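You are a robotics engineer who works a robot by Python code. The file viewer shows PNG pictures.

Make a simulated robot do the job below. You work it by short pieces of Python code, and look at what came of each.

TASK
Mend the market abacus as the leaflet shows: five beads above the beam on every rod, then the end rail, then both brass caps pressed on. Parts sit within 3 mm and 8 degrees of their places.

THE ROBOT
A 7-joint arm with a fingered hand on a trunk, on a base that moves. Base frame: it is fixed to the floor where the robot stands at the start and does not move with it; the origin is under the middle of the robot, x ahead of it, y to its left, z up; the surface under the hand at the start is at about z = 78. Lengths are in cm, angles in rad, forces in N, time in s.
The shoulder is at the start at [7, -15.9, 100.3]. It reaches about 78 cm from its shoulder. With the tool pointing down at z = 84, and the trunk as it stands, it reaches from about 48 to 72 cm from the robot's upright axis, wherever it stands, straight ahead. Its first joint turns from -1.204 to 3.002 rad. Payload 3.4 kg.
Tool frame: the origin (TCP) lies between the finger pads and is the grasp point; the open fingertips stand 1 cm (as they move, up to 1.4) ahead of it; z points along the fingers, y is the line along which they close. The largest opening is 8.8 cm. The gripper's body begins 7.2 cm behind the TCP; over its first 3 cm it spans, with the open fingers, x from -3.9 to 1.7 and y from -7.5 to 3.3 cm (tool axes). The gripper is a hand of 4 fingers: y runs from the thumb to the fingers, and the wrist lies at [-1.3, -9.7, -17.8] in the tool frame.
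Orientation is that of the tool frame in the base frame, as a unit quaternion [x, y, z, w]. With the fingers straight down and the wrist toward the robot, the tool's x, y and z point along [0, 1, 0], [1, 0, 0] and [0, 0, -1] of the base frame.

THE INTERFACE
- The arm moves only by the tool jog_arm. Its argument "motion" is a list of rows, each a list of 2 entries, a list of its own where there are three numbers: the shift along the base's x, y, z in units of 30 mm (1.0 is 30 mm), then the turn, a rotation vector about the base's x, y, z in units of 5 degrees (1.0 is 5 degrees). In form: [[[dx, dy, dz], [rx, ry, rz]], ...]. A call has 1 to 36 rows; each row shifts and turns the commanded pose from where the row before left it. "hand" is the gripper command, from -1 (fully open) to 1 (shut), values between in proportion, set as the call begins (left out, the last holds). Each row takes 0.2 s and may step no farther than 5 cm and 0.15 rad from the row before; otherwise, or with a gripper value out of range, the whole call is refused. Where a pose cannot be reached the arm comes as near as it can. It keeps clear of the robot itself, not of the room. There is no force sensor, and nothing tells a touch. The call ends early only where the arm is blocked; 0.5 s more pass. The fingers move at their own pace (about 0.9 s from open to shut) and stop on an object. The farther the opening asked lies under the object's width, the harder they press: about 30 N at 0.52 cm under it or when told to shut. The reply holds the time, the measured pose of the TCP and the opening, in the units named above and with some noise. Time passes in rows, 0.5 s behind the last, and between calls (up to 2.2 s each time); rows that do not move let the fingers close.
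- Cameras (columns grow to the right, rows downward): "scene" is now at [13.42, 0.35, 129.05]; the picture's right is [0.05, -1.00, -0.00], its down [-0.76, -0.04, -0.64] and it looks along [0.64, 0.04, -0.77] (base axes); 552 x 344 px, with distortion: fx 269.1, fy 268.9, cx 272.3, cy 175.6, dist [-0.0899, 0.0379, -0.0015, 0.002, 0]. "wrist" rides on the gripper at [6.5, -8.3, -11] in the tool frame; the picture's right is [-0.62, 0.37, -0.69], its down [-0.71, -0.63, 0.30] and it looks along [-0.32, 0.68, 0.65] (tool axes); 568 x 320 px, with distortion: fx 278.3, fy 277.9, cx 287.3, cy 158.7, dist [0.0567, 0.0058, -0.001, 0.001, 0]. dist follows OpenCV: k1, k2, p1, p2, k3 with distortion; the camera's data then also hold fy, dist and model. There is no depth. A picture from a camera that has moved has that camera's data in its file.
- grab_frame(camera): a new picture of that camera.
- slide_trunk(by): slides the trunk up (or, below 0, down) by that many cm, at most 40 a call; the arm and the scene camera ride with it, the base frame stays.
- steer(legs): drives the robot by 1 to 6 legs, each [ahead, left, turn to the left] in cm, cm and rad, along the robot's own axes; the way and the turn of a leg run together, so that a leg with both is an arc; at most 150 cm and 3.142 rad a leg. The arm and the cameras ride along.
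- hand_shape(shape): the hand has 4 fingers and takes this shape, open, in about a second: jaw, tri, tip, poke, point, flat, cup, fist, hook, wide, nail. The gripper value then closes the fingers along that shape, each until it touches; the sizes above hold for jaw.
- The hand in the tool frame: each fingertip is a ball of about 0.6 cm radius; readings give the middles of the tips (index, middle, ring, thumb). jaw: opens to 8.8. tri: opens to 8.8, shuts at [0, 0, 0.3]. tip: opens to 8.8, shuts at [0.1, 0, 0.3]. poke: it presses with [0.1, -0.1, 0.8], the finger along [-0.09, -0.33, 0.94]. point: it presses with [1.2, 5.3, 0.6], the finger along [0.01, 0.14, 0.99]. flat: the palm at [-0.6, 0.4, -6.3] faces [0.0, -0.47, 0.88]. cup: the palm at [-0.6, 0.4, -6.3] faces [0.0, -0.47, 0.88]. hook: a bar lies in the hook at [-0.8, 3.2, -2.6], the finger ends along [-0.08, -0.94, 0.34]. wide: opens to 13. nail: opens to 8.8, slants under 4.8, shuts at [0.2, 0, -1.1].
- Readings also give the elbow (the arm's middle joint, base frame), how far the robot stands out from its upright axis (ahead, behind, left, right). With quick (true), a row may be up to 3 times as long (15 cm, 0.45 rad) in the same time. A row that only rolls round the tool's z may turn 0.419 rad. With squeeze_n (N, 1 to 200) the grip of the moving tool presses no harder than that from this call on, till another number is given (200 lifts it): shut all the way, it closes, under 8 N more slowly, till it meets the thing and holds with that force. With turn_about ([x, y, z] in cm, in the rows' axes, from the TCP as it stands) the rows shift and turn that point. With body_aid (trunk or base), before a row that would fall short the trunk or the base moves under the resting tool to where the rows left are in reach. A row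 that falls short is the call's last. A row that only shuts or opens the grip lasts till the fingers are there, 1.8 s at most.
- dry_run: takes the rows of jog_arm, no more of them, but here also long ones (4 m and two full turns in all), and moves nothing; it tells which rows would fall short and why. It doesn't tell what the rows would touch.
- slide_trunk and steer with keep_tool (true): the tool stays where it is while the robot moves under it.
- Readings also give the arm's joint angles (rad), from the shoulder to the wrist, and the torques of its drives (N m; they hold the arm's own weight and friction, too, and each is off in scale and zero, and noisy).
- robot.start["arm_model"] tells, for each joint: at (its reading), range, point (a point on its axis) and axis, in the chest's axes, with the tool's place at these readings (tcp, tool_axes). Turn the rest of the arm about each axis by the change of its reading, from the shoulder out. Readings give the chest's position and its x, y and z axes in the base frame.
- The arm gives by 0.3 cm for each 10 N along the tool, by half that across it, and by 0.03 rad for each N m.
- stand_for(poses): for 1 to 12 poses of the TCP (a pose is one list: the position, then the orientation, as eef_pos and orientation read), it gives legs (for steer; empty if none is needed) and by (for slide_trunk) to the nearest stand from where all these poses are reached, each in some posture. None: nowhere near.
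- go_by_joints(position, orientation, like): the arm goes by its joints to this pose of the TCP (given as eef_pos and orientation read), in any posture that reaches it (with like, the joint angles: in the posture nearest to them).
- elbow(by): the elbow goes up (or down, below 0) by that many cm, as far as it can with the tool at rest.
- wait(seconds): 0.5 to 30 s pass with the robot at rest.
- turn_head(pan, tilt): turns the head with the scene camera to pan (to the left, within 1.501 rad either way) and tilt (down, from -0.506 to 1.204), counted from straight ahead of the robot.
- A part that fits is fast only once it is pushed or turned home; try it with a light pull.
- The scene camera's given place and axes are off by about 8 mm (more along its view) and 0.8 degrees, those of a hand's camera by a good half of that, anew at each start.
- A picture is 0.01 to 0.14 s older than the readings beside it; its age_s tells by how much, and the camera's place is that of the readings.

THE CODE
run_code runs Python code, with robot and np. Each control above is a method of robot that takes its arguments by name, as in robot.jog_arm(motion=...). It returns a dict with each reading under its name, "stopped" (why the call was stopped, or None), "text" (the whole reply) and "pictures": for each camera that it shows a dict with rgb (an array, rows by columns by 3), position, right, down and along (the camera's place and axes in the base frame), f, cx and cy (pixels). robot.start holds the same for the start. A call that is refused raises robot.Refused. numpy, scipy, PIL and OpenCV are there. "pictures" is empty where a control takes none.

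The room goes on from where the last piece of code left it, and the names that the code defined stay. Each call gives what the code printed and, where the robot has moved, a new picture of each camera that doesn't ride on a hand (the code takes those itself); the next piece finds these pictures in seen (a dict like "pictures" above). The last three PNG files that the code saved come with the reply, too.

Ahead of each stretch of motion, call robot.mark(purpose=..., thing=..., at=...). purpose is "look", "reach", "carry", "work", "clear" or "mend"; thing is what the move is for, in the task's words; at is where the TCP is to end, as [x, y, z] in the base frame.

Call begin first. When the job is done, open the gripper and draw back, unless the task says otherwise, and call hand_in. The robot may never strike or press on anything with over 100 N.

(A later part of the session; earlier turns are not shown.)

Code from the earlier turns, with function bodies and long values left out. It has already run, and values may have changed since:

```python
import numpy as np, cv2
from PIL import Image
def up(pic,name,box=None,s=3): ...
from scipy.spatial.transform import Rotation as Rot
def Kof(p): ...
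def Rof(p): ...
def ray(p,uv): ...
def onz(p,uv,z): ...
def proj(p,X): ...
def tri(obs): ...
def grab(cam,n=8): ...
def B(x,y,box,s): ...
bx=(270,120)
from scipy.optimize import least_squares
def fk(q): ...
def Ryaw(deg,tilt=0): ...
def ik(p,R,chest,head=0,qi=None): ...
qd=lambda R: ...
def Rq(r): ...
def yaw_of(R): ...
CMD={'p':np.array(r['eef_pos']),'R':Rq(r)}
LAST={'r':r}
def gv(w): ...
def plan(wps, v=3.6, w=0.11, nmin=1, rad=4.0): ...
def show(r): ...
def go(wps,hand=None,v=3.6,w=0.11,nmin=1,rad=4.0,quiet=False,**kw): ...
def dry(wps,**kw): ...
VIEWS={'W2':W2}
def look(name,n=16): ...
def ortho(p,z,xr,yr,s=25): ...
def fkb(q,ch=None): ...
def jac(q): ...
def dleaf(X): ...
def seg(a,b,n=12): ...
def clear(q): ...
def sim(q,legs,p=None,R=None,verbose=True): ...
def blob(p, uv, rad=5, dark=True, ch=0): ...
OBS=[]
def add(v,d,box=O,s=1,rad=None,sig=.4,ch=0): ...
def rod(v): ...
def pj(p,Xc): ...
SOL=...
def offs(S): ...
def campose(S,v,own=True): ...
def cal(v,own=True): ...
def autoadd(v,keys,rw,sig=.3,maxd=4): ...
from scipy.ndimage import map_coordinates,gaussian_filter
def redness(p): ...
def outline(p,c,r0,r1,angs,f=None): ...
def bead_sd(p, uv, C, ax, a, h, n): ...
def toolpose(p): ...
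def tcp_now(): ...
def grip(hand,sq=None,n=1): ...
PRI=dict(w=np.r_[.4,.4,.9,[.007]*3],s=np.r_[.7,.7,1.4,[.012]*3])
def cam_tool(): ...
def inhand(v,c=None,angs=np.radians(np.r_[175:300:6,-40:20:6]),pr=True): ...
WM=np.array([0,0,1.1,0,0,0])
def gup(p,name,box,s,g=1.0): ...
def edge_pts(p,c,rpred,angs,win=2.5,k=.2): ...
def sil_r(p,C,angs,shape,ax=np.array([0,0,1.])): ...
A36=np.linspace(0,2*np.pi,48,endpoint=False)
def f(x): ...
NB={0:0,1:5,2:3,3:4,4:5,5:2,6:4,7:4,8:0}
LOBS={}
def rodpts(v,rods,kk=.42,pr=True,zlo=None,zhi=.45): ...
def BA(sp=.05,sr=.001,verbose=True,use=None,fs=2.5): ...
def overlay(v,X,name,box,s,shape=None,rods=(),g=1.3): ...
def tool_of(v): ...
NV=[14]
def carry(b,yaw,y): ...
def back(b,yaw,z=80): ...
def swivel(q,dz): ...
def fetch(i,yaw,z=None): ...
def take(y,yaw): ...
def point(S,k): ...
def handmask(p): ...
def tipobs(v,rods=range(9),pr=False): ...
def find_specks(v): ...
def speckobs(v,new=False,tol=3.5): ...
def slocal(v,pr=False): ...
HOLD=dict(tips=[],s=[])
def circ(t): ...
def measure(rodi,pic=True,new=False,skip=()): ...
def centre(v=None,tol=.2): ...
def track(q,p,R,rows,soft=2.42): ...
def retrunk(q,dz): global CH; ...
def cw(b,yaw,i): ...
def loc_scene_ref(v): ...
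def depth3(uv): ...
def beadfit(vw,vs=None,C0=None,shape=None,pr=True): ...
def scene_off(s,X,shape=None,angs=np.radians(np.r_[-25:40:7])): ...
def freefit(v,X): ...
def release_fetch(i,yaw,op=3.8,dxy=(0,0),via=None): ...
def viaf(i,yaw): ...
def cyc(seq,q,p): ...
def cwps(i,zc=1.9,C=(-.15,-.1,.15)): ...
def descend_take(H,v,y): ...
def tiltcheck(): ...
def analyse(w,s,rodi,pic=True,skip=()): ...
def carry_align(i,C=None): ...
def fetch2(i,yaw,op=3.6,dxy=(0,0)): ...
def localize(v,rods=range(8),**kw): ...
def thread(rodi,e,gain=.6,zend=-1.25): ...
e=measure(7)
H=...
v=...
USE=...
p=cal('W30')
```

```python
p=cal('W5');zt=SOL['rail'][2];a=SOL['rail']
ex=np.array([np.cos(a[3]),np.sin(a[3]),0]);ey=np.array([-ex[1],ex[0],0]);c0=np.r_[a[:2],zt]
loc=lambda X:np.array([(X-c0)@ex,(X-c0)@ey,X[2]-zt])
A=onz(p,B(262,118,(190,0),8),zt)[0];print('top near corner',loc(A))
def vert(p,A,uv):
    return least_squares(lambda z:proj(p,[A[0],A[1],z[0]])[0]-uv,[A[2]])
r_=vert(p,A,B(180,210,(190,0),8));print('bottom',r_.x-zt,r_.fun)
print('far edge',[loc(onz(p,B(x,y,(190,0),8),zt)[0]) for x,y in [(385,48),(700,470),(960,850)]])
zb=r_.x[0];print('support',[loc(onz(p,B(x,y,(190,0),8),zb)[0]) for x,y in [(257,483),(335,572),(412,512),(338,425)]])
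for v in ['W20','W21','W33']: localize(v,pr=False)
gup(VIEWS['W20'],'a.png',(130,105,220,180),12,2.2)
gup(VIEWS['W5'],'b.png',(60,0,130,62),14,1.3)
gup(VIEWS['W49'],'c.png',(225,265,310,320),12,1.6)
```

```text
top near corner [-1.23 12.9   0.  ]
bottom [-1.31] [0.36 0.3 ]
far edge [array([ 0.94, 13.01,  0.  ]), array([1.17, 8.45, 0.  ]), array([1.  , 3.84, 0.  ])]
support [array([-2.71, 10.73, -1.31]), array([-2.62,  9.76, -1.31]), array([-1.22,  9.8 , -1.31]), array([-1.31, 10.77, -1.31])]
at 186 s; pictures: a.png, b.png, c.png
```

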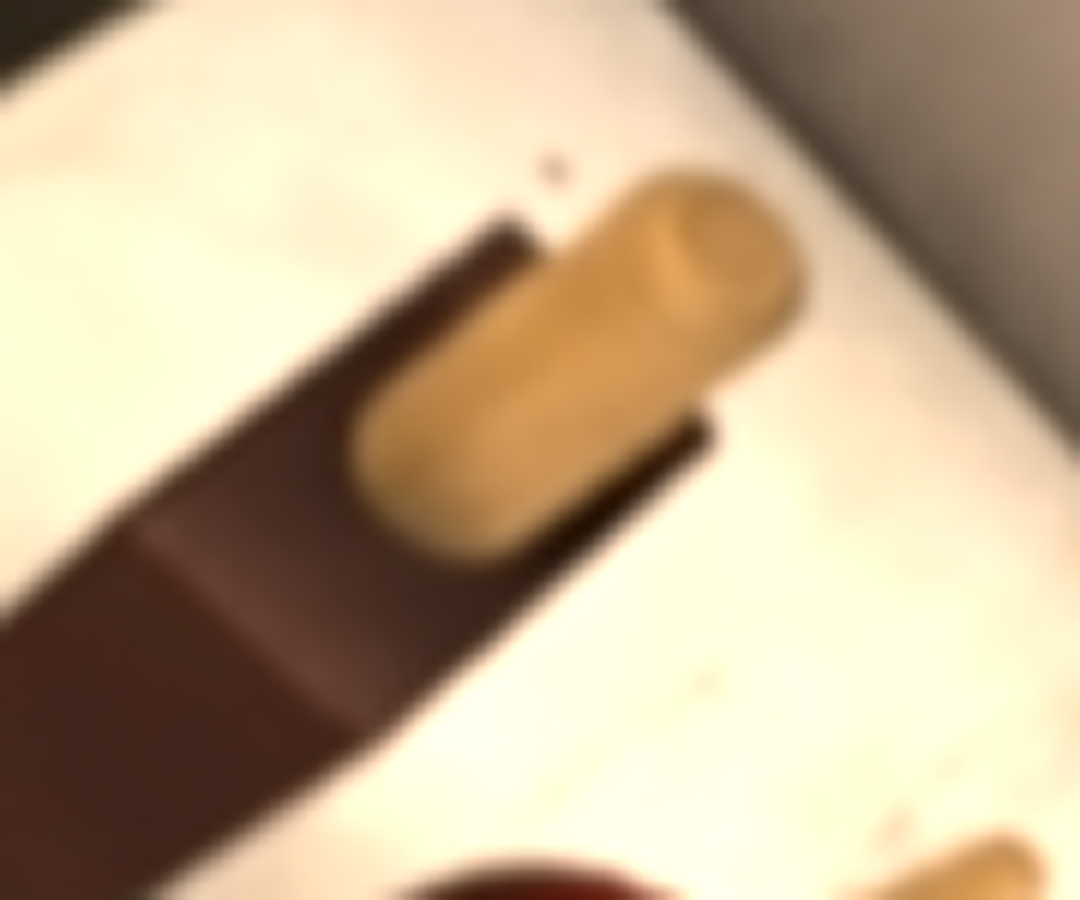

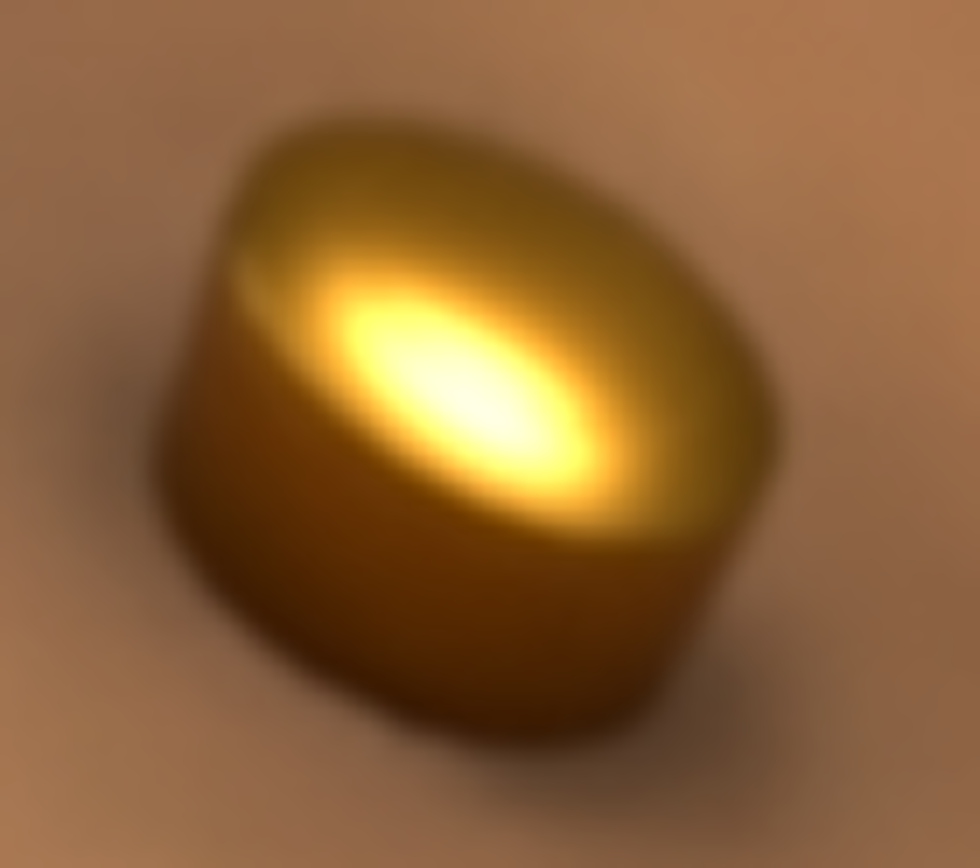

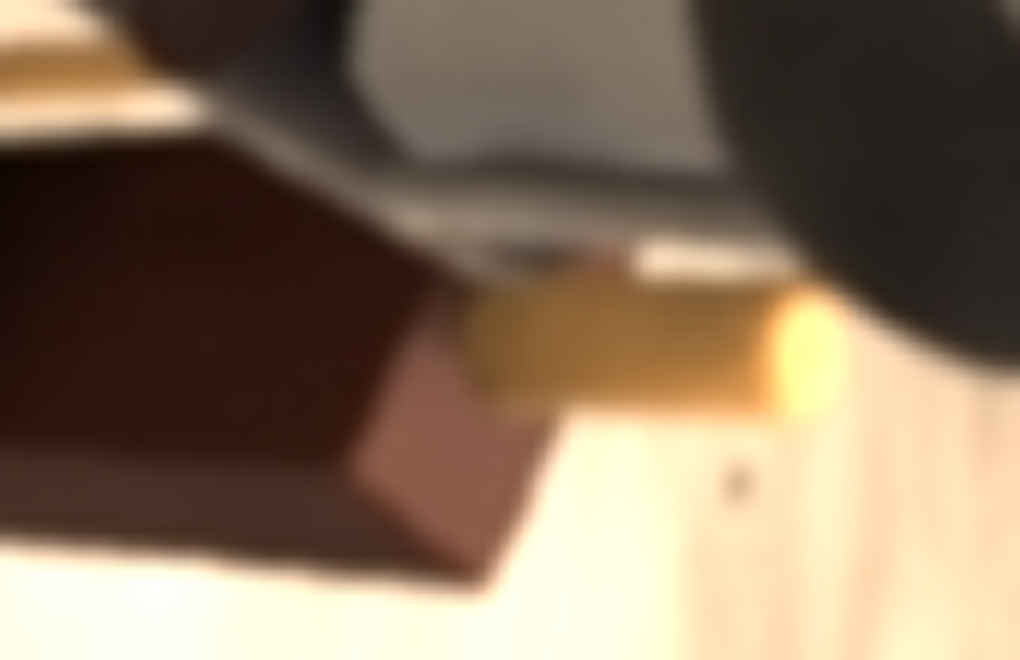

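```python
p=cal('W20');T0=point(SOL,'r0');ab=SOL['ab'];AX_=np.array([np.cos(ab[3]),np.sin(ab[3]),0]);AY_=np.array([-AX_[1],AX_[0],0])
bb=lambda x,y:np.array(B(x,y,(130,105),12))
U=np.array([bb(118,520),bb(380,742),bb(722,432),bb(512,208)]);sg=np.array([[-1,1],[-1,-1],[1,-1],[1,1]])
f=lambda x:(proj(p,[np.r_[T0[:2],x[0]]+x[3]*AX_+x[4]*AY_+s[0]*x[1]*AX_+s[1]*x[2]*AY_ for s in sg])-U).ravel()
r_=least_squares(lambda x:f(np.r_[x,0,0]),[98,1.2,.6]);print('post top',r_.x,r_.fun)
print('pin top',vert(p,T0,bb(728,250)).x,vert(p,T0,bb(728,250)).fun,T0, 'pin r',np.linalg.norm(np.diff(onz(p,[bb(560,252),bb(700,398)],99.6),axis=0)))
p=cal('W49');T8=point(SOL,'r8');print('right pin top',vert(p,T8,np.array(B(812,355,(225,265),12))).x,vert(p,T8,np.array(B(812,355,(225,265),12))).fun,T8)
# cap: cylinder with a low dome
def cyl_sd(p,uv,C,ax,R,H,dome=0.):
    # signed miss (cm) of rays at a cap with bottom centre C
    d=ray(p,uv);o=p['position']-C-ax*H/2;t0=-(d@o);ts=t0[:,None]+np.linspace(-1.6,1.6,161)[None]
    X=o+ts[...,None]*d[:,None];z=X@ax;rr=np.sqrt(np.maximum((X**2).sum(-1)-z*z,0))
    top=H/2+dome*(1-np.minimum(rr/R,1)**2)
    return np.maximum(np.maximum(rr-R,z-top),-H/2-z).min(1)
p=cal('W5');U=np.array([B(x,y,(60,0),14) for x,y in [(360,112),(470,130),(600,192),(720,300),(782,420),(760,510),(720,580),(660,700),(560,752),(440,735),(300,665),(190,565),(152,460),(180,360),(215,250),(260,150)]])
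r_=least_squares(lambda x:cyl_sd(p,U,np.r_[x[:2],78.5],np.array([0,0,1.]),*x[2:]),[58,-6.9,.8,1.3,.1]);print('cap',r_.x,np.abs(r_.fun).mean());CAP0=r_.x
print('cap 2 from scene',[onz(cal(v),uv,79.3) for v,uv in [('S0',B(569,576,bx,6)),('S1',B(524,641,(300,90),7))]],[onz(cal(v),uv,79.3) for v,uv in [('S0',B(257,303,bx,6)),('S1',B(255,311,(300,90),7))]])
print('rail',SOL['rail'],np.degrees(SOL['rail'][3]),'abacus yaw',np.degrees(ab[3]),ab)
print('shelf',tri([(cal('S4'),(356,77)),(cal('S30'),(353,105))]),tri([(cal('S4'),(413,73)),(cal('S30'),(402,99))]))
```

```text
post top [97.94  1.16  0.66] [ 0.25 -0.91 -0.76  0.31  0.19  0.    0.07  0.31]
pin top [100.5] [-0.15 -0.18] [ 65.64  42.44 100.73] pin r 0.7672080309819225
right pin top [100.63] [ 0.01 -0.34] [ 65.    18.86 100.73]
cap [58.3  -6.97  0.79  1.37  0.03] 0.004073452390804977
cap 2 from scene [array([[ 45.42, -17.76,  79.3 ]]), array([[ 45.59, -17.77,  79.3 ]])] [array([[58.29, -6.99, 79.3 ]]), array([[58.26, -6.99, 79.3 ]])]
rail [ 60.34 -24.21  81.18  -0.39] -22.4911710364932 abacus yaw -1.577897257962285 [65.32 30.65 98.9  -0.03  1.83]
shelf (array([ 70.86, -14.77, 111.45]), [array([1.7 , 0.04]), array([-1.56, -0.08])]) (array([ 73.2 , -31.06, 110.18]), [array([-0.62, -0.17]), array([0.56, 0.17])])
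at 186 s; pictures: none, as the robot has not moved
```

```python
robot.mark(purpose='clear',thing='last bead on rod 7',at=(CMD['p']+[0,0,6]).tolist())
r=grip(gv(3.6));p=CMD['p'].copy();NB[7]=5
ry=np.degrees(SOL['rail'][3]);rc=SOL['rail'][:2]
wps=[((p[0],p[1]+.3,103.5),Ryaw(0)),((65,17,106),Ryaw(0)),((62.5,-5,104),Ryaw(ry*.4)),((rc[0],rc[1]+1,92),Ryaw(ry)),((rc[0],rc[1],83.4),Ryaw(ry))]
sim(np.array(LAST['r']['joint angles']),[wps,[((rc[0],rc[1],80.7),Ryaw(ry))],[((61,-22,92),Ryaw(ry*.8)),((63,-8,105),Ryaw(-6)),((65.3,10,105),Ryaw(-1.6)),((65.3,30.6,104),Ryaw(-1.6)),((65.3,30.6,98.8),Ryaw(-1.6))]])
robot.mark(purpose='reach',thing='end rail',at=[rc[0],rc[1],80.75])
r=go(wps,rad=5,hand=gv(4.2));look('W70',32);up(VIEWS['W70'],'a.png',None,3)
VIEWS['S70']=grab('scene');up(VIEWS['S70'],'b.png',(125,155,250,215),8)
```

```text
t 187.1 stop None pos [65.2, 22.16, 98.73] err [0.   0.04 0.19] rot err [-0.08 -0.08  0.16] w 3.48 
   q [1.578, 1.126, 1.449, 1.705, -2.218, -1.269, 1.353] elb [42.83, -5.3, 119.88] chz 120.13 
   tq [9.79, 0.31, 6.1, 0.16, -0.26, 0.13, -0.03] tips [[0.78, 2.44, 0.36], [-0.62, 2.42, 0.47], [-2.02, -0.52, -4.74], [-0.05, -2.54, 0.25]]
  -> [ 60.34 -24.21  83.4 ] -22 q [ 1.74  1.96  0.85  1.4  -2.16 -0.49  0.97] elb [ 26.09 -21.05 116.89] clr [13.29  8.23  6.4   5.53  8.63] lim 0.48 err 0.00 dq 0.13
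Traceback (most recent call last):
  File "code77", line 6, in <module>
    sim(np.array(LAST['r']['joint angles']),[wps,[((rc[0],rc[1],80.7),Ryaw(ry))],[((61,-22,92),Ryaw(ry*.8)),((63,-8,105),Ryaw(-6)),((65.3,10,105),Ryaw(-1.6)),((65.3,30.6,104),Ryaw(-1.6)),((65.3,30.6,98.8),Ryaw(-1.6))]])
    ~~~^^^^^^^^^^^^^^^^^^^^^^^^^^^^^^^^^^^^^^^^^^^^^^^^^^^^^^^^^^^^^^^^^^^^^^^^^^^^^^^^^^^^^^^^^^^^^^^^^^^^^^^^^^^^^^^^^^^^^^^^^^^^^^^^^^^^^^^^^^^^^^^^^^^^^^^^^^^^^^^^^^^^^^^^^^^^^^^^^^^^^^^^^^^^^^^^^^^^^^^^^^^^^^^^^^^^
  File "code12", line 23, in sim
    if verbose: print('  ->',p2,round(yaw_of(R2)),'q',q,'elb',fkb(q)[2][3],'clr',np.min([clear(x) for x in Q],0),'lim',round(min((Q-RG[:,0]).min(),(RG[:,1]-Q).min()),2),'err %.2f'%np.linalg.norm(fkb(q)[0]-p2),'dq %.2f'%np.abs(np.diff(Q,axis=0)).max())
                                                                                                                                                                                                                           ~~~~~~~~~~~~~~~~~~~~~~~~~~~~~^^
ValueError: zero-size array to reduction operation maximum which has no identity
at 187 s; pictures: scene
```

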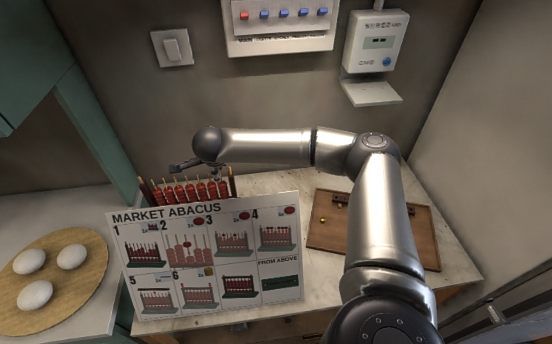

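```python
CMD['p']=p.copy();CMD['R']=Ryaw(0);print(CMD['p'],LAST['r']['eef_pos'])
_sim=sim
def sim(*a,**k):
    sv=dict(CMD)
    try: return _sim(*a,**k)
    finally: CMD.update(sv)
sim(np.array(LAST['r']['joint angles']),[wps+[((rc[0],rc[1],80.7),Ryaw(ry))],[((61,-22,92),Ryaw(ry*.8)),((63,-8,105),Ryaw(-6)),((65.3,10,105),Ryaw(-1.6)),((65.3,30.6,104),Ryaw(-1.6)),((65.3,30.6,98.8),Ryaw(-1.6))]])
robot.mark(purpose='reach',thing='end rail',at=[rc[0],rc[1],80.75])
r=go(wps,rad=5,hand=gv(4.2));look('W70',32);up(VIEWS['W70'],'a.png',None,3)
VIEWS['S70']=grab('scene');up(VIEWS['S70'],'b.png',(125,155,250,215),8)
```

```text
[65.2  22.12 98.54] [65.2, 22.16, 98.73]
  -> [ 60.34 -24.21  80.7 ] -22 q [ 1.8   1.89  0.68  1.32 -2.21 -0.41  1.08] elb [ 27.66 -20.36 116.4 ] clr [13.29  8.21  6.38  5.52  8.6 ] lim 0.48 err 0.00 dq 0.16
  -> [65.3 30.6 98.8] -2 q [ 1.53  0.84  1.51  1.48 -2.23 -1.34  1.42] elb [ 44.63   2.49 119.24] clr [9.29 7.19 5.73 5.01 9.06] lim 0.5 err 0.00 dq 0.15
t 192.4 stop None pos [60.41, -24.34, 83.3] err [ 0.07 -0.13 -0.1 ] rot err [0.1  0.06 0.48] w 4.0 
   q [1.705, 1.941, 0.853, 1.388, -2.147, -0.471, 0.972] elb [26.18, -20.83, 117.62] chz 120.31 
   tq [0.42, -2.0, 4.84, -0.81, 0.08, 0.3, -0.02] tips [[0.63, 2.55, 0.29], [-0.72, 2.64, 0.45], [-2.14, -0.63, -4.66], [-0.04, -2.82, 0.29]]
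at 192 s; pictures: scene, a.png, b.png
```

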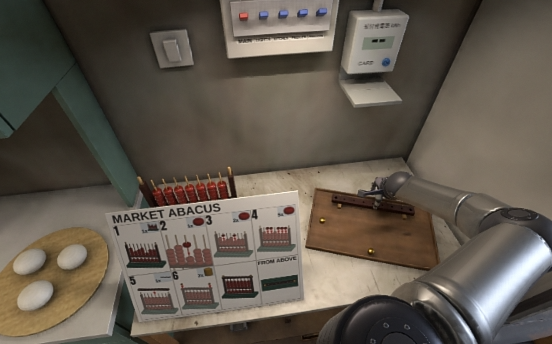

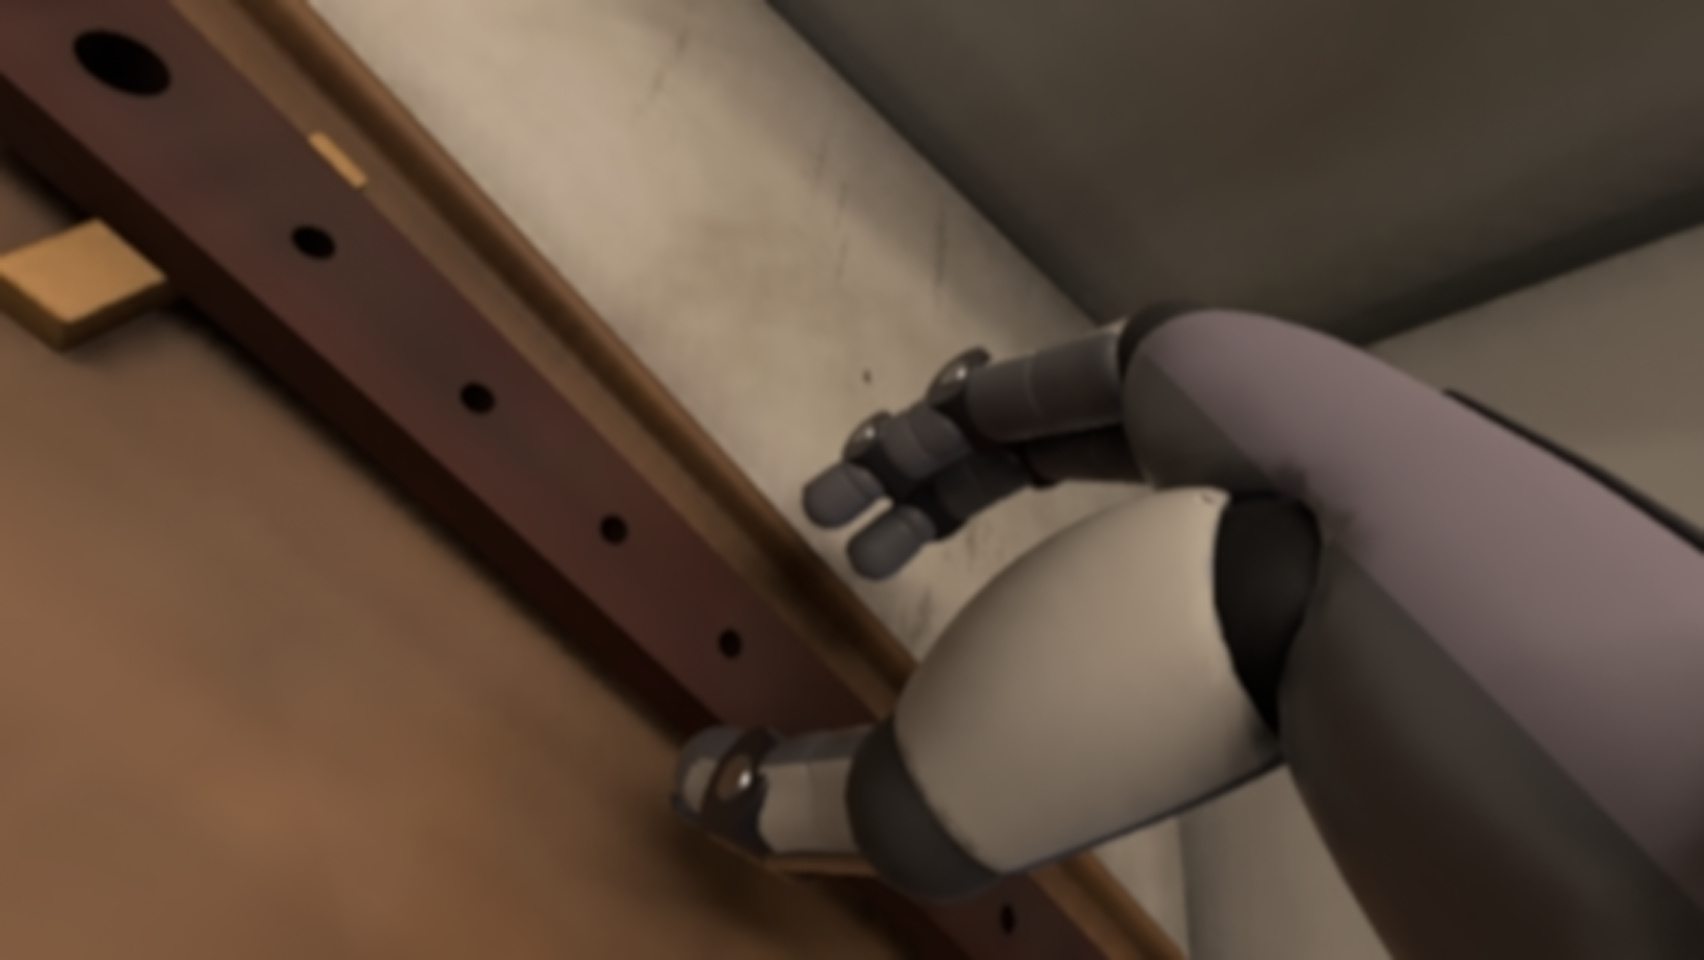

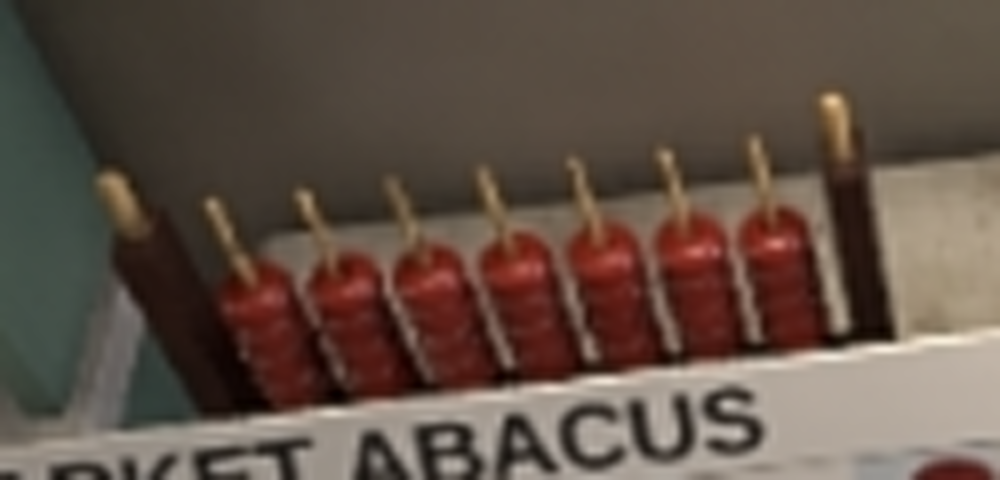

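```python
HO=np.array([11.8,9,6,3,0,-3,-6,-9,-11.8]);RH=np.array([.42]+[.24]*7+[.42]);RW=[1.2]
def railX(x,P):
    # x: centre of the top face (tool frame) and rotation vector; P: points in rail axes (x along, y across, z down)
    return np.atleast_2d(P)@rod(x[3:]).T+x[:3]
def edge1(f,uv,n,win,sign):
    t=np.arange(-win-2,win+2,.05);q=uv+t[:,None]*n
    if q[:,0].min()<1 or q[:,1].min()<1 or q[:,0].max()>f.shape[1]-2 or q[:,1].max()>f.shape[0]-2: return None
    s=map_coordinates(f,[q[:,1],q[:,0]],order=3,prefilter=False);g=np.gradient(gaussian_filter(s,6))/.05
    g=np.abs(g) if sign==0 else g*sign;i=np.argmax(np.where(np.abs(t)<=win,g,-1e9))
    if abs(t[i])>win-.1: return None
    return q[i],g[i]
def railfit(v,x0,holes=(0,1,2,3,4,8),span=(-1,12.5),wins=(7,3,1.5,1.5),free=False,prior=None,pr=True,useedge=True):
    ct=cam_tool();im=VIEWS[v]['rgbf'];f=im[...,0].copy();fl=im.mean(2);x=np.array(x0,float);ang=np.linspace(0,2*np.pi,20,endpoint=False)
    for it,win in enumerate(wins):
        M=[];U=[];N=[];G=[];sg=[]
        for h in holes:
            c=proj(ct,railX(x,[HO[h],0,0]))[0]
            if not(3<c[0]<565 and -6<c[1]<317): continue
            if it==0:
                if not(10<c[1]<310): continue
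                rr=np.abs(proj(ct,railX(x,np.c_[HO[h]+RH[h]*np.cos(ang),RH[h]*np.sin(ang),0*ang]))-c).max()
                x0_,y0_=int(max(0,c[0]-win-3)),int(max(0,c[1]-win-3));w=gaussian_filter(f,rr*.5)[y0_:int(c[1]+win+4),x0_:int(c[0]+win+4)];j=np.unravel_index(w.argmin(),w.shape)
                for n in np.eye(2): M.append((h,0,0));U.append(np.array([j[1]+x0_,j[0]+y0_],float));N.append(n);G.append('h%d'%h);sg.append(1.)
                continue
            for a in ang:
                P=lambda a,r=RH[h]:proj(ct,railX(x,[HO[h]+r*np.cos(a),r*np.sin(a),0]))[0]
                uv=P(a);t=P(a+.05)-P(a-.05);n=np.array([t[1],-t[0]])/np.linalg.norm(t);n*=np.sign(n@(uv-c));e=edge1(f,uv,n,min(win,2.2),1)
                if e and e[1]>4: M.append((h,np.cos(a),np.sin(a)));U.append(e[0]);N.append(n);G.append('h%d'%h);sg.append(.35)
        if it>0 and useedge:
            for side in(-1,1):
                for s in np.arange(span[0]+(1.5 if side>0 else 1.5),span[1],.35):
                    P=lambda s,w=RW[0]:proj(ct,railX(x,[s,side*w,0]))[0]
                    uv=P(s);t=P(s+.1)-uv;n=np.array([t[1],-t[0]])/np.linalg.norm(t);n*=np.sign(n@(P(s,1.5)-uv));e=edge1(f if side<0 else im[...,1],uv,n,win,-1 if side<0 else 0)
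                    if e and e[1]>4: M.append((-1,s,side));U.append(e[0]);N.append(n);G.append('e%+d'%side);sg.append(.7)
        M=np.array(M,float);U=np.array(U);N=np.array(N);G=np.array(G);sg=np.array(sg);hi=M[:,0].astype(int)
        def res(z,raw=False):
            rs,rb,w=z[6:9];r=np.where((hi==0)|(hi==8),rb,rs)
            P=np.where((hi>=0)[:,None],np.c_[HO[hi]+r*M[:,1],r*M[:,2],0*r],np.c_[M[:,1],w*M[:,2],0*r])
            e=((pj(ct,(railX(z[:6],P)-ct['position'])@Rof(ct))-U)*N).sum(1)
            if raw: return e
            pz=np.r_[(z[:6]-x0)/(np.r_[[.5]*3,.03,.03,.1] if prior is None else prior),(z[6:]-[RH[1],RH[0],RW[0]])/([.05,.05,.1] if free else [.01,.015,.01])]
            return np.r_[e/sg,pz]
        r_=least_squares(res,np.r_[x,RH[1],RH[0],RW[0]],loss='soft_l1');x=r_.x[:6];e=res(r_.x,True)
    sd=np.sqrt(np.diag(np.linalg.inv(r_.jac.T@r_.jac)))
    if pr: print(v,'centre',x[:3],'roll,pitch,yaw',np.degrees(x[3:]),'sd',sd[:3],np.degrees(sd[3:6]),'dims',r_.x[6:].round(3).tolist(),{str(g):(int((G==g).sum()),round(float(np.sqrt((e[G==g]**2).mean())),2)) for g in np.unique(G)})
    return x
def rail_overlay(v,x,name,s=3,g=1.6):
    ct=cam_tool();im=cv2.resize(np.clip(VIEWS[v]['rgbf']*g,0,255).astype(np.uint8),None,fx=s,fy=s,interpolation=cv2.INTER_CUBIC)
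    P=[[HO[h]+RH[h]*np.cos(a),RH[h]*np.sin(a),0] for h in range(9) for a in A36[::4]]+[[t,w,z] for t in np.arange(-13,13.1,.5) for w,z in[(1.2,0),(-1.2,0),(-1.2,1.35)]]
    for uv in proj(ct,railX(x,P)):
        if 0<=uv[0]<568 and 0<=uv[1]<320: cv2.circle(im,tuple(((uv+.5)*s-.5).round().astype(int).tolist()),1,(0,255,0),-1)
    Image.fromarray(im).save(name)
def rail_from_map(v):
    t,R=tool_of(v);Rr=Ryaw(ry);return np.r_[R.T@(SOL['rail'][:3]-t),Rot.from_matrix(R.T@Rr).as_rotvec()]
x0=rail_from_map('W70');print(x0[:3],np.degrees(x0[3:]))
x70=railfit('W70',x0,free=True,span=(-2,12.5));x70b=railfit('W70',x0,free=True,holes=(0,1,2,3),span=(0,12.5));x70c=railfit('W70',x0,free=True,useedge=False)
rail_overlay('W70',x70,'a.png')
```

```text
[0.33 0.06 2.1 ] [-0.21 -0.02  0.37]
W70 centre [0.22 0.01 2.06] roll,pitch,yaw [ 1.47 -0.15  0.4 ] sd [0.   0.01 0.02] [0.97 0.11 0.07] dims [0.249, 0.438, 1.226] {'e+1': (33, 0.19), 'e-1': (36, 0.11), 'h0': (20, 0.08), 'h1': (20, 0.07), 'h2': (20, 0.08), 'h3': (20, 0.12), 'h4': (20, 0.05)}
W70 centre [0.22 0.   2.04] roll,pitch,yaw [ 1.47 -0.23  0.43] sd [0.   0.02 0.04] [1.01 0.2  0.13] dims [0.249, 0.438, 1.225] {'e+1': (31, 0.17), 'e-1': (30, 0.12), 'h0': (20, 0.08), 'h1': (20, 0.07), 'h2': (20, 0.07), 'h3': (20, 0.12)}
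W70 centre [0.22 0.01 2.06] roll,pitch,yaw [ 0.87 -0.16  0.39] sd [0.   0.01 0.02] [1.02 0.12 0.08] dims [0.248, 0.437, 1.2] {'h0': (20, 0.07), 'h1': (20, 0.07), 'h2': (20, 0.06), 'h3': (20, 0.1), 'h4': (20, 0.07)}
at 192 s; pictures: a.png
```

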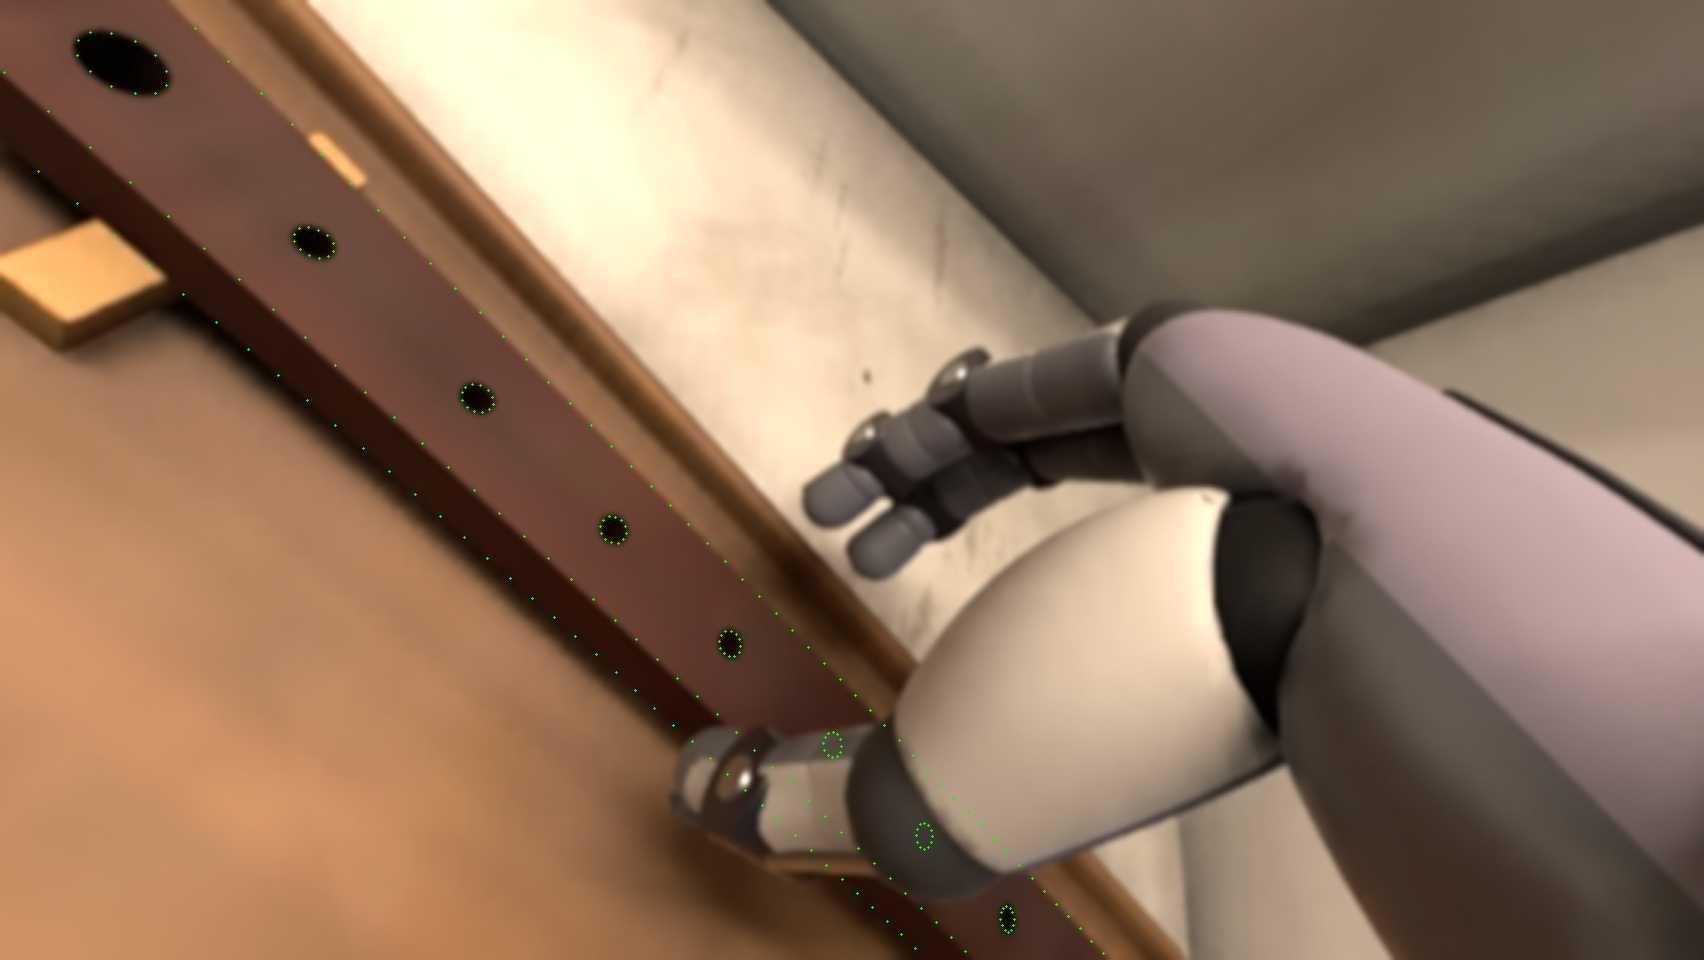

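```python
RH=np.array([.438]+[.249]*7+[.438]);RW=[1.225]
t,R=tool_of('W70');d=R@np.array([x70[0],x70[1],x70[2]+.38])
Rg=Ryaw(ry-.4)
robot.mark(purpose='reach',thing='end rail',at=(CMD['p']+d).tolist())
r=go([(CMD['p']+[d[0],d[1],-.8],Rg),(CMD['p']+d,Rg)],v=.9,rad=.3)
look('W71',32);x71=railfit('W71',np.r_[0,0,-.38,0,0,0],holes=(0,1,2,3,4),span=(0,11))
rail_overlay('W71',x71,'a.png',2)
```

```text
t 193.7 stop None pos [60.4, -23.99, 80.96] err [-0.02  0.02 -0.  ] rot err [0.25 0.03 0.21] w 4.0 
   q [1.763, 1.885, 0.71, 1.337, -2.21, -0.412, 1.094] elb [27.83, -20.3, 116.78] chz 120.31 
   tq [0.87, -2.86, 4.49, -1.02, 0.09, 0.28, 0.03] tips [[0.63, 2.55, 0.29], [-0.72, 2.64, 0.45], [-2.14, -0.63, -4.66], [-0.04, -2.82, 0.29]]
W71 centre [-0.11  0.08 -0.23] roll,pitch,yaw [ 1.22 -0.16 -0.14] sd [0.   0.01 0.01] [0.6  0.17 0.13] dims [0.251, 0.438, 1.226] {'e+1': (26, 0.23), 'e-1': (28, 0.12), 'h1': (20, 0.09), 'h2': (20, 0.08), 'h3': (20, 0.09), 'h4': (20, 0.05)}
at 194 s; pictures: scene, a.png
```

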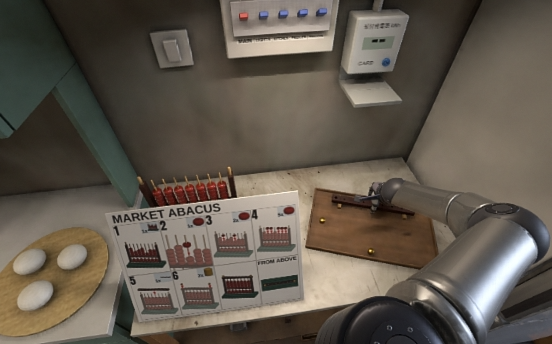

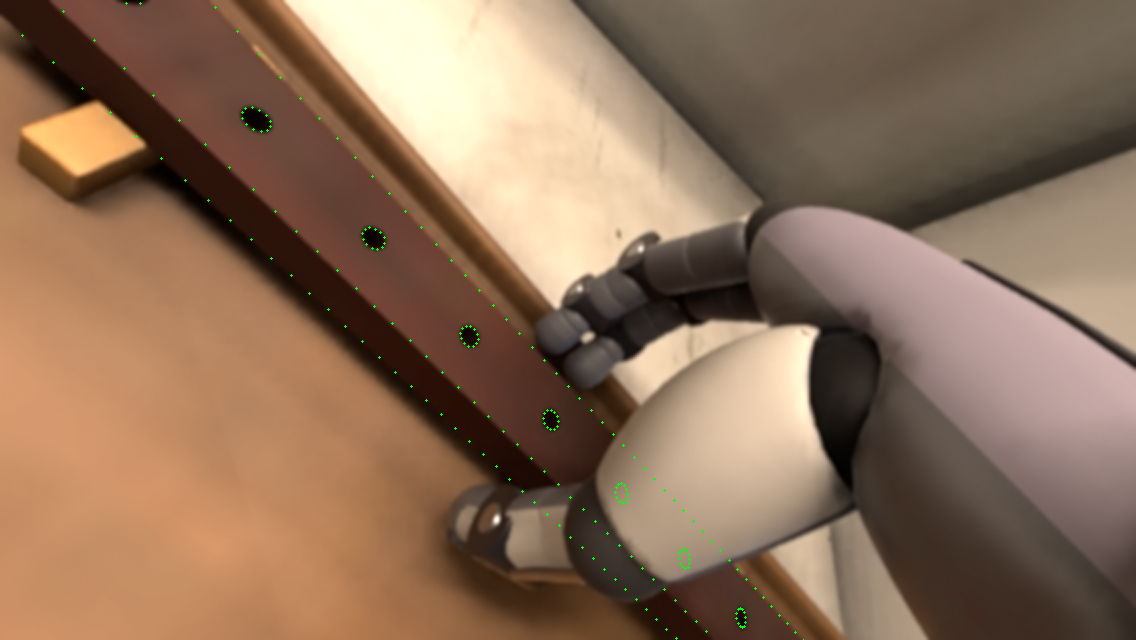

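```python
x71=railfit('W71',x71,holes=(1,2,3,4,7),span=(0,11))
r=grip(1,18)
look('W72',32);x72=railfit('W72',x71,holes=(1,2,3,4,7),span=(1,11));rail_overlay('W72',x72,'a.png',2)
```

```text
W71 centre [-0.11  0.08 -0.24] roll,pitch,yaw [ 1.25 -0.23 -0.09] sd [0.   0.01 0.01] [0.57 0.05 0.04] dims [0.251, 0.438, 1.226] {'e+1': (26, 0.23), 'e-1': (28, 0.12), 'h1': (20, 0.1), 'h2': (20, 0.08), 'h3': (20, 0.1), 'h4': (20, 0.07), 'h7': (20, 0.09)}
t 195.1 stop None pos [60.39, -24.01, 80.92] err [-0.03 -0.   -0.04] rot err [0.25 0.03 0.21] w 1.89 
   q [1.765, 1.885, 0.709, 1.337, -2.21, -0.412, 1.096] elb [27.83, -20.3, 116.78] chz 120.3 
   tq [0.71, -2.45, 5.0, -0.76, -0.01, 0.19, -0.06] tips [[0.73, 1.49, 0.28], [-0.68, 1.36, 0.34], [-2.05, -0.58, -4.88], [0.05, -1.65, 0.17]]
W72 centre [-0.11 -0.05 -0.3 ] roll,pitch,yaw [ 1.65 -0.18  1.44] sd [0.   0.01 0.01] [0.57 0.05 0.05] dims [0.252, 0.438, 1.225] {'e+1': (25, 0.15), 'e-1': (25, 0.1), 'h1': (20, 0.13), 'h2': (20, 0.08), 'h3': (20, 0.06), 'h4': (20, 0.08), 'h7': (12, 0.06)}
at 195 s; pictures: scene, a.png
```

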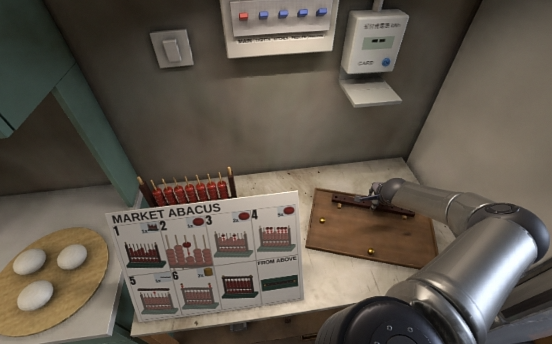

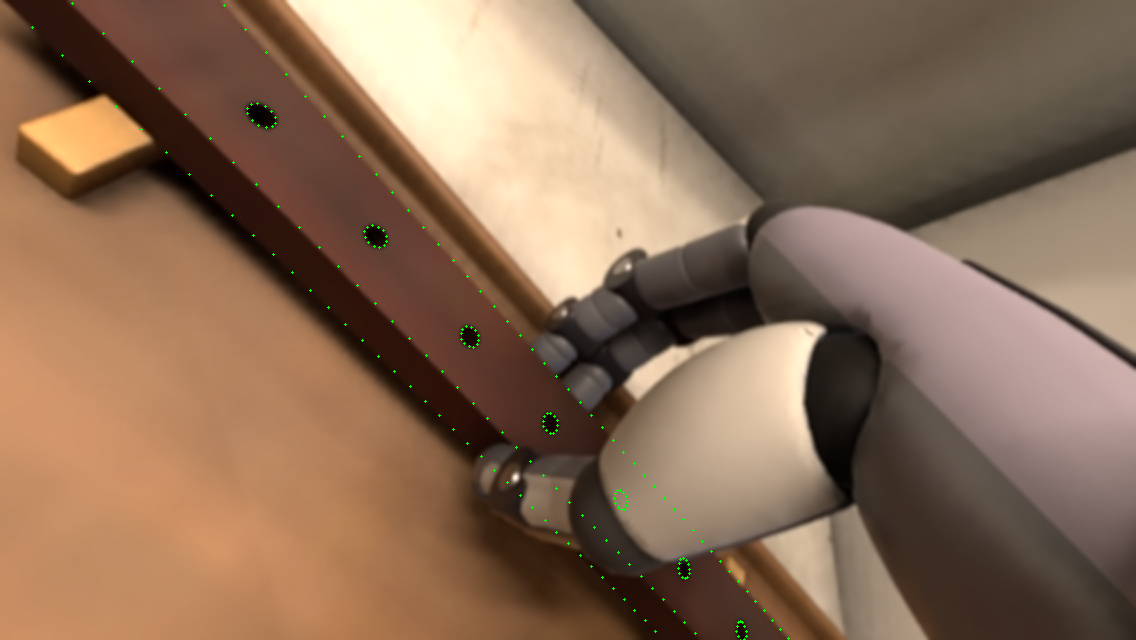

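```python
robot.mark(purpose='carry',thing='end rail onto the posts',at=[65.3,30.6,103])
r=go([(CMD['p']+[0,0,3],CMD['R'])],v=1.0)
look('W73',32);x73=railfit('W73',x72,holes=(1,2,3,4,6,7),span=(1,11),wins=(25,4,2,1.5,1.5));rail_overlay('W73',x73,'a.png',2)
```

```text
t 196.8 stop None pos [60.45, -23.91, 83.89] err [ 0.03  0.1  -0.07] rot err [0.25 0.03 0.21] w 1.71 
   q [1.7, 1.958, 0.89, 1.421, -2.164, -0.511, 0.981] elb [25.79, -21.18, 117.32] chz 120.31 
   tq [-0.17, -1.22, 5.55, -0.25, -0.15, 0.23, -0.06] tips [[0.8, 1.45, 0.29], [-0.55, 1.5, 0.39], [-2.09, -0.33, -5.57], [0.05, -1.65, 0.17]]
W73 centre [-0.06 -0.03 -0.27] roll,pitch,yaw [ 2.46  1.41 -0.3 ] sd [0.   0.   0.01] [0.56 0.05 0.04] dims [0.252, 0.438, 1.225] {'e+1': (24, 0.25), 'e-1': (25, 0.18), 'h1': (20, 0.13), 'h2': (20, 0.07), 'h3': (20, 0.07), 'h4': (20, 0.07), 'h6': (10, 0.4), 'h7': (20, 0.12)}
at 197 s; pictures: scene, a.png
```

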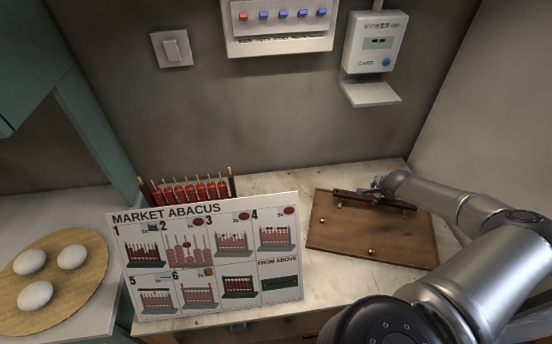

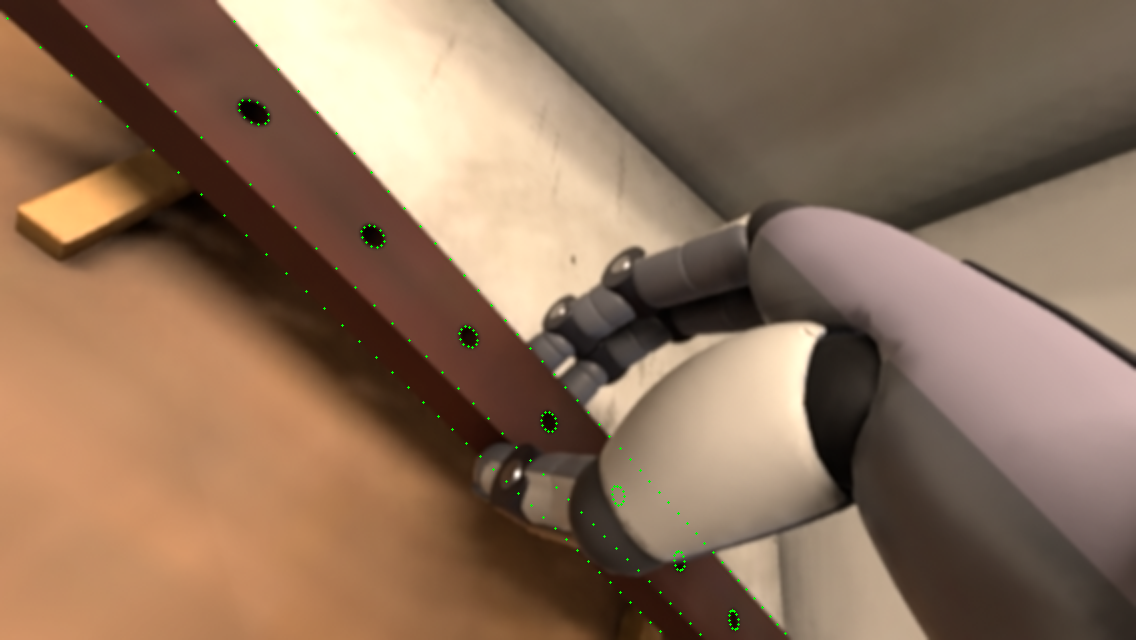

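```python
ab=SOL['ab'];ay=np.degrees(ab[3]);RA=Ryaw(ay)
def Rrail(x): 
    v=np.array(x[3:]);v[0]-=np.radians(1.3);return rod(v)
Rt=RA@Rrail(x73).T;pt=np.r_[ab[:2],103.6]-Rt@x73[:3];print(pt,np.degrees(Rot.from_matrix(Rt@RA.T).as_rotvec()))
wps=[((61,-22,93),Ryaw(ry*.8)),((63,-9,105.5),Ryaw(-7)),((65.3,10,106),Rt),((pt[0],pt[1]-1,105.5),Rt),(pt,Rt)]
sim(np.array(LAST['r']['joint angles']),[wps])
r=go(wps,v=3.0,rad=8)
look('W74',32);VIEWS['S74']=grab('scene')
x74=railfit('W74',x73,holes=(1,2,3,4,7),span=(1,11),wins=(20,4,2,1.5,1.5));rail_overlay('W74',x74,'a.png',3,1.4)
gup(VIEWS['S74'],'b.png',(120,135,260,215),9,1.3)
```

```text
[ 65.36  30.71 103.33] [-1.45 -1.12 -0.3 ]
  -> [ 65.36  30.71 103.33] -2 q [ 1.58  0.83  1.58  1.49 -2.22 -1.46  1.36] elb [ 44.68   2.83 120.43] clr [10.35 10.32  8.38  7.91  9.89] lim 0.49 err 0.00 dq 0.12
t 202.4 stop None pos [65.31, 30.88, 103.39] err [-0.05  0.17  0.06] rot err [ 0.22 -0.08 -0.23] w 1.62 
   q [1.58, 0.827, 1.573, 1.492, -2.224, -1.452, 1.368] elb [44.49, 2.99, 120.83] chz 120.44 
   tq [12.01, 0.16, 5.9, 0.43, -0.38, 0.13, 0.01] tips [[0.82, 1.33, 0.28], [-0.83, 1.41, 0.45], [-2.09, -0.33, -5.57], [-0.06, -1.62, 0.22]]
W74 centre [-0.14 -0.07 -0.26] roll,pitch,yaw [2.36 1.48 0.69] sd [0.   0.01 0.01] [0.56 0.06 0.06] dims [0.257, 0.438, 1.224] {'e+1': (24, 0.14), 'e-1': (25, 0.11), 'h1': (20, 0.12), 'h2': (20, 0.08), 'h3': (20, 0.15), 'h4': (20, 0.25), 'h7': (14, 0.35)}
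at 202 s; pictures: scene, a.png, b.png
```

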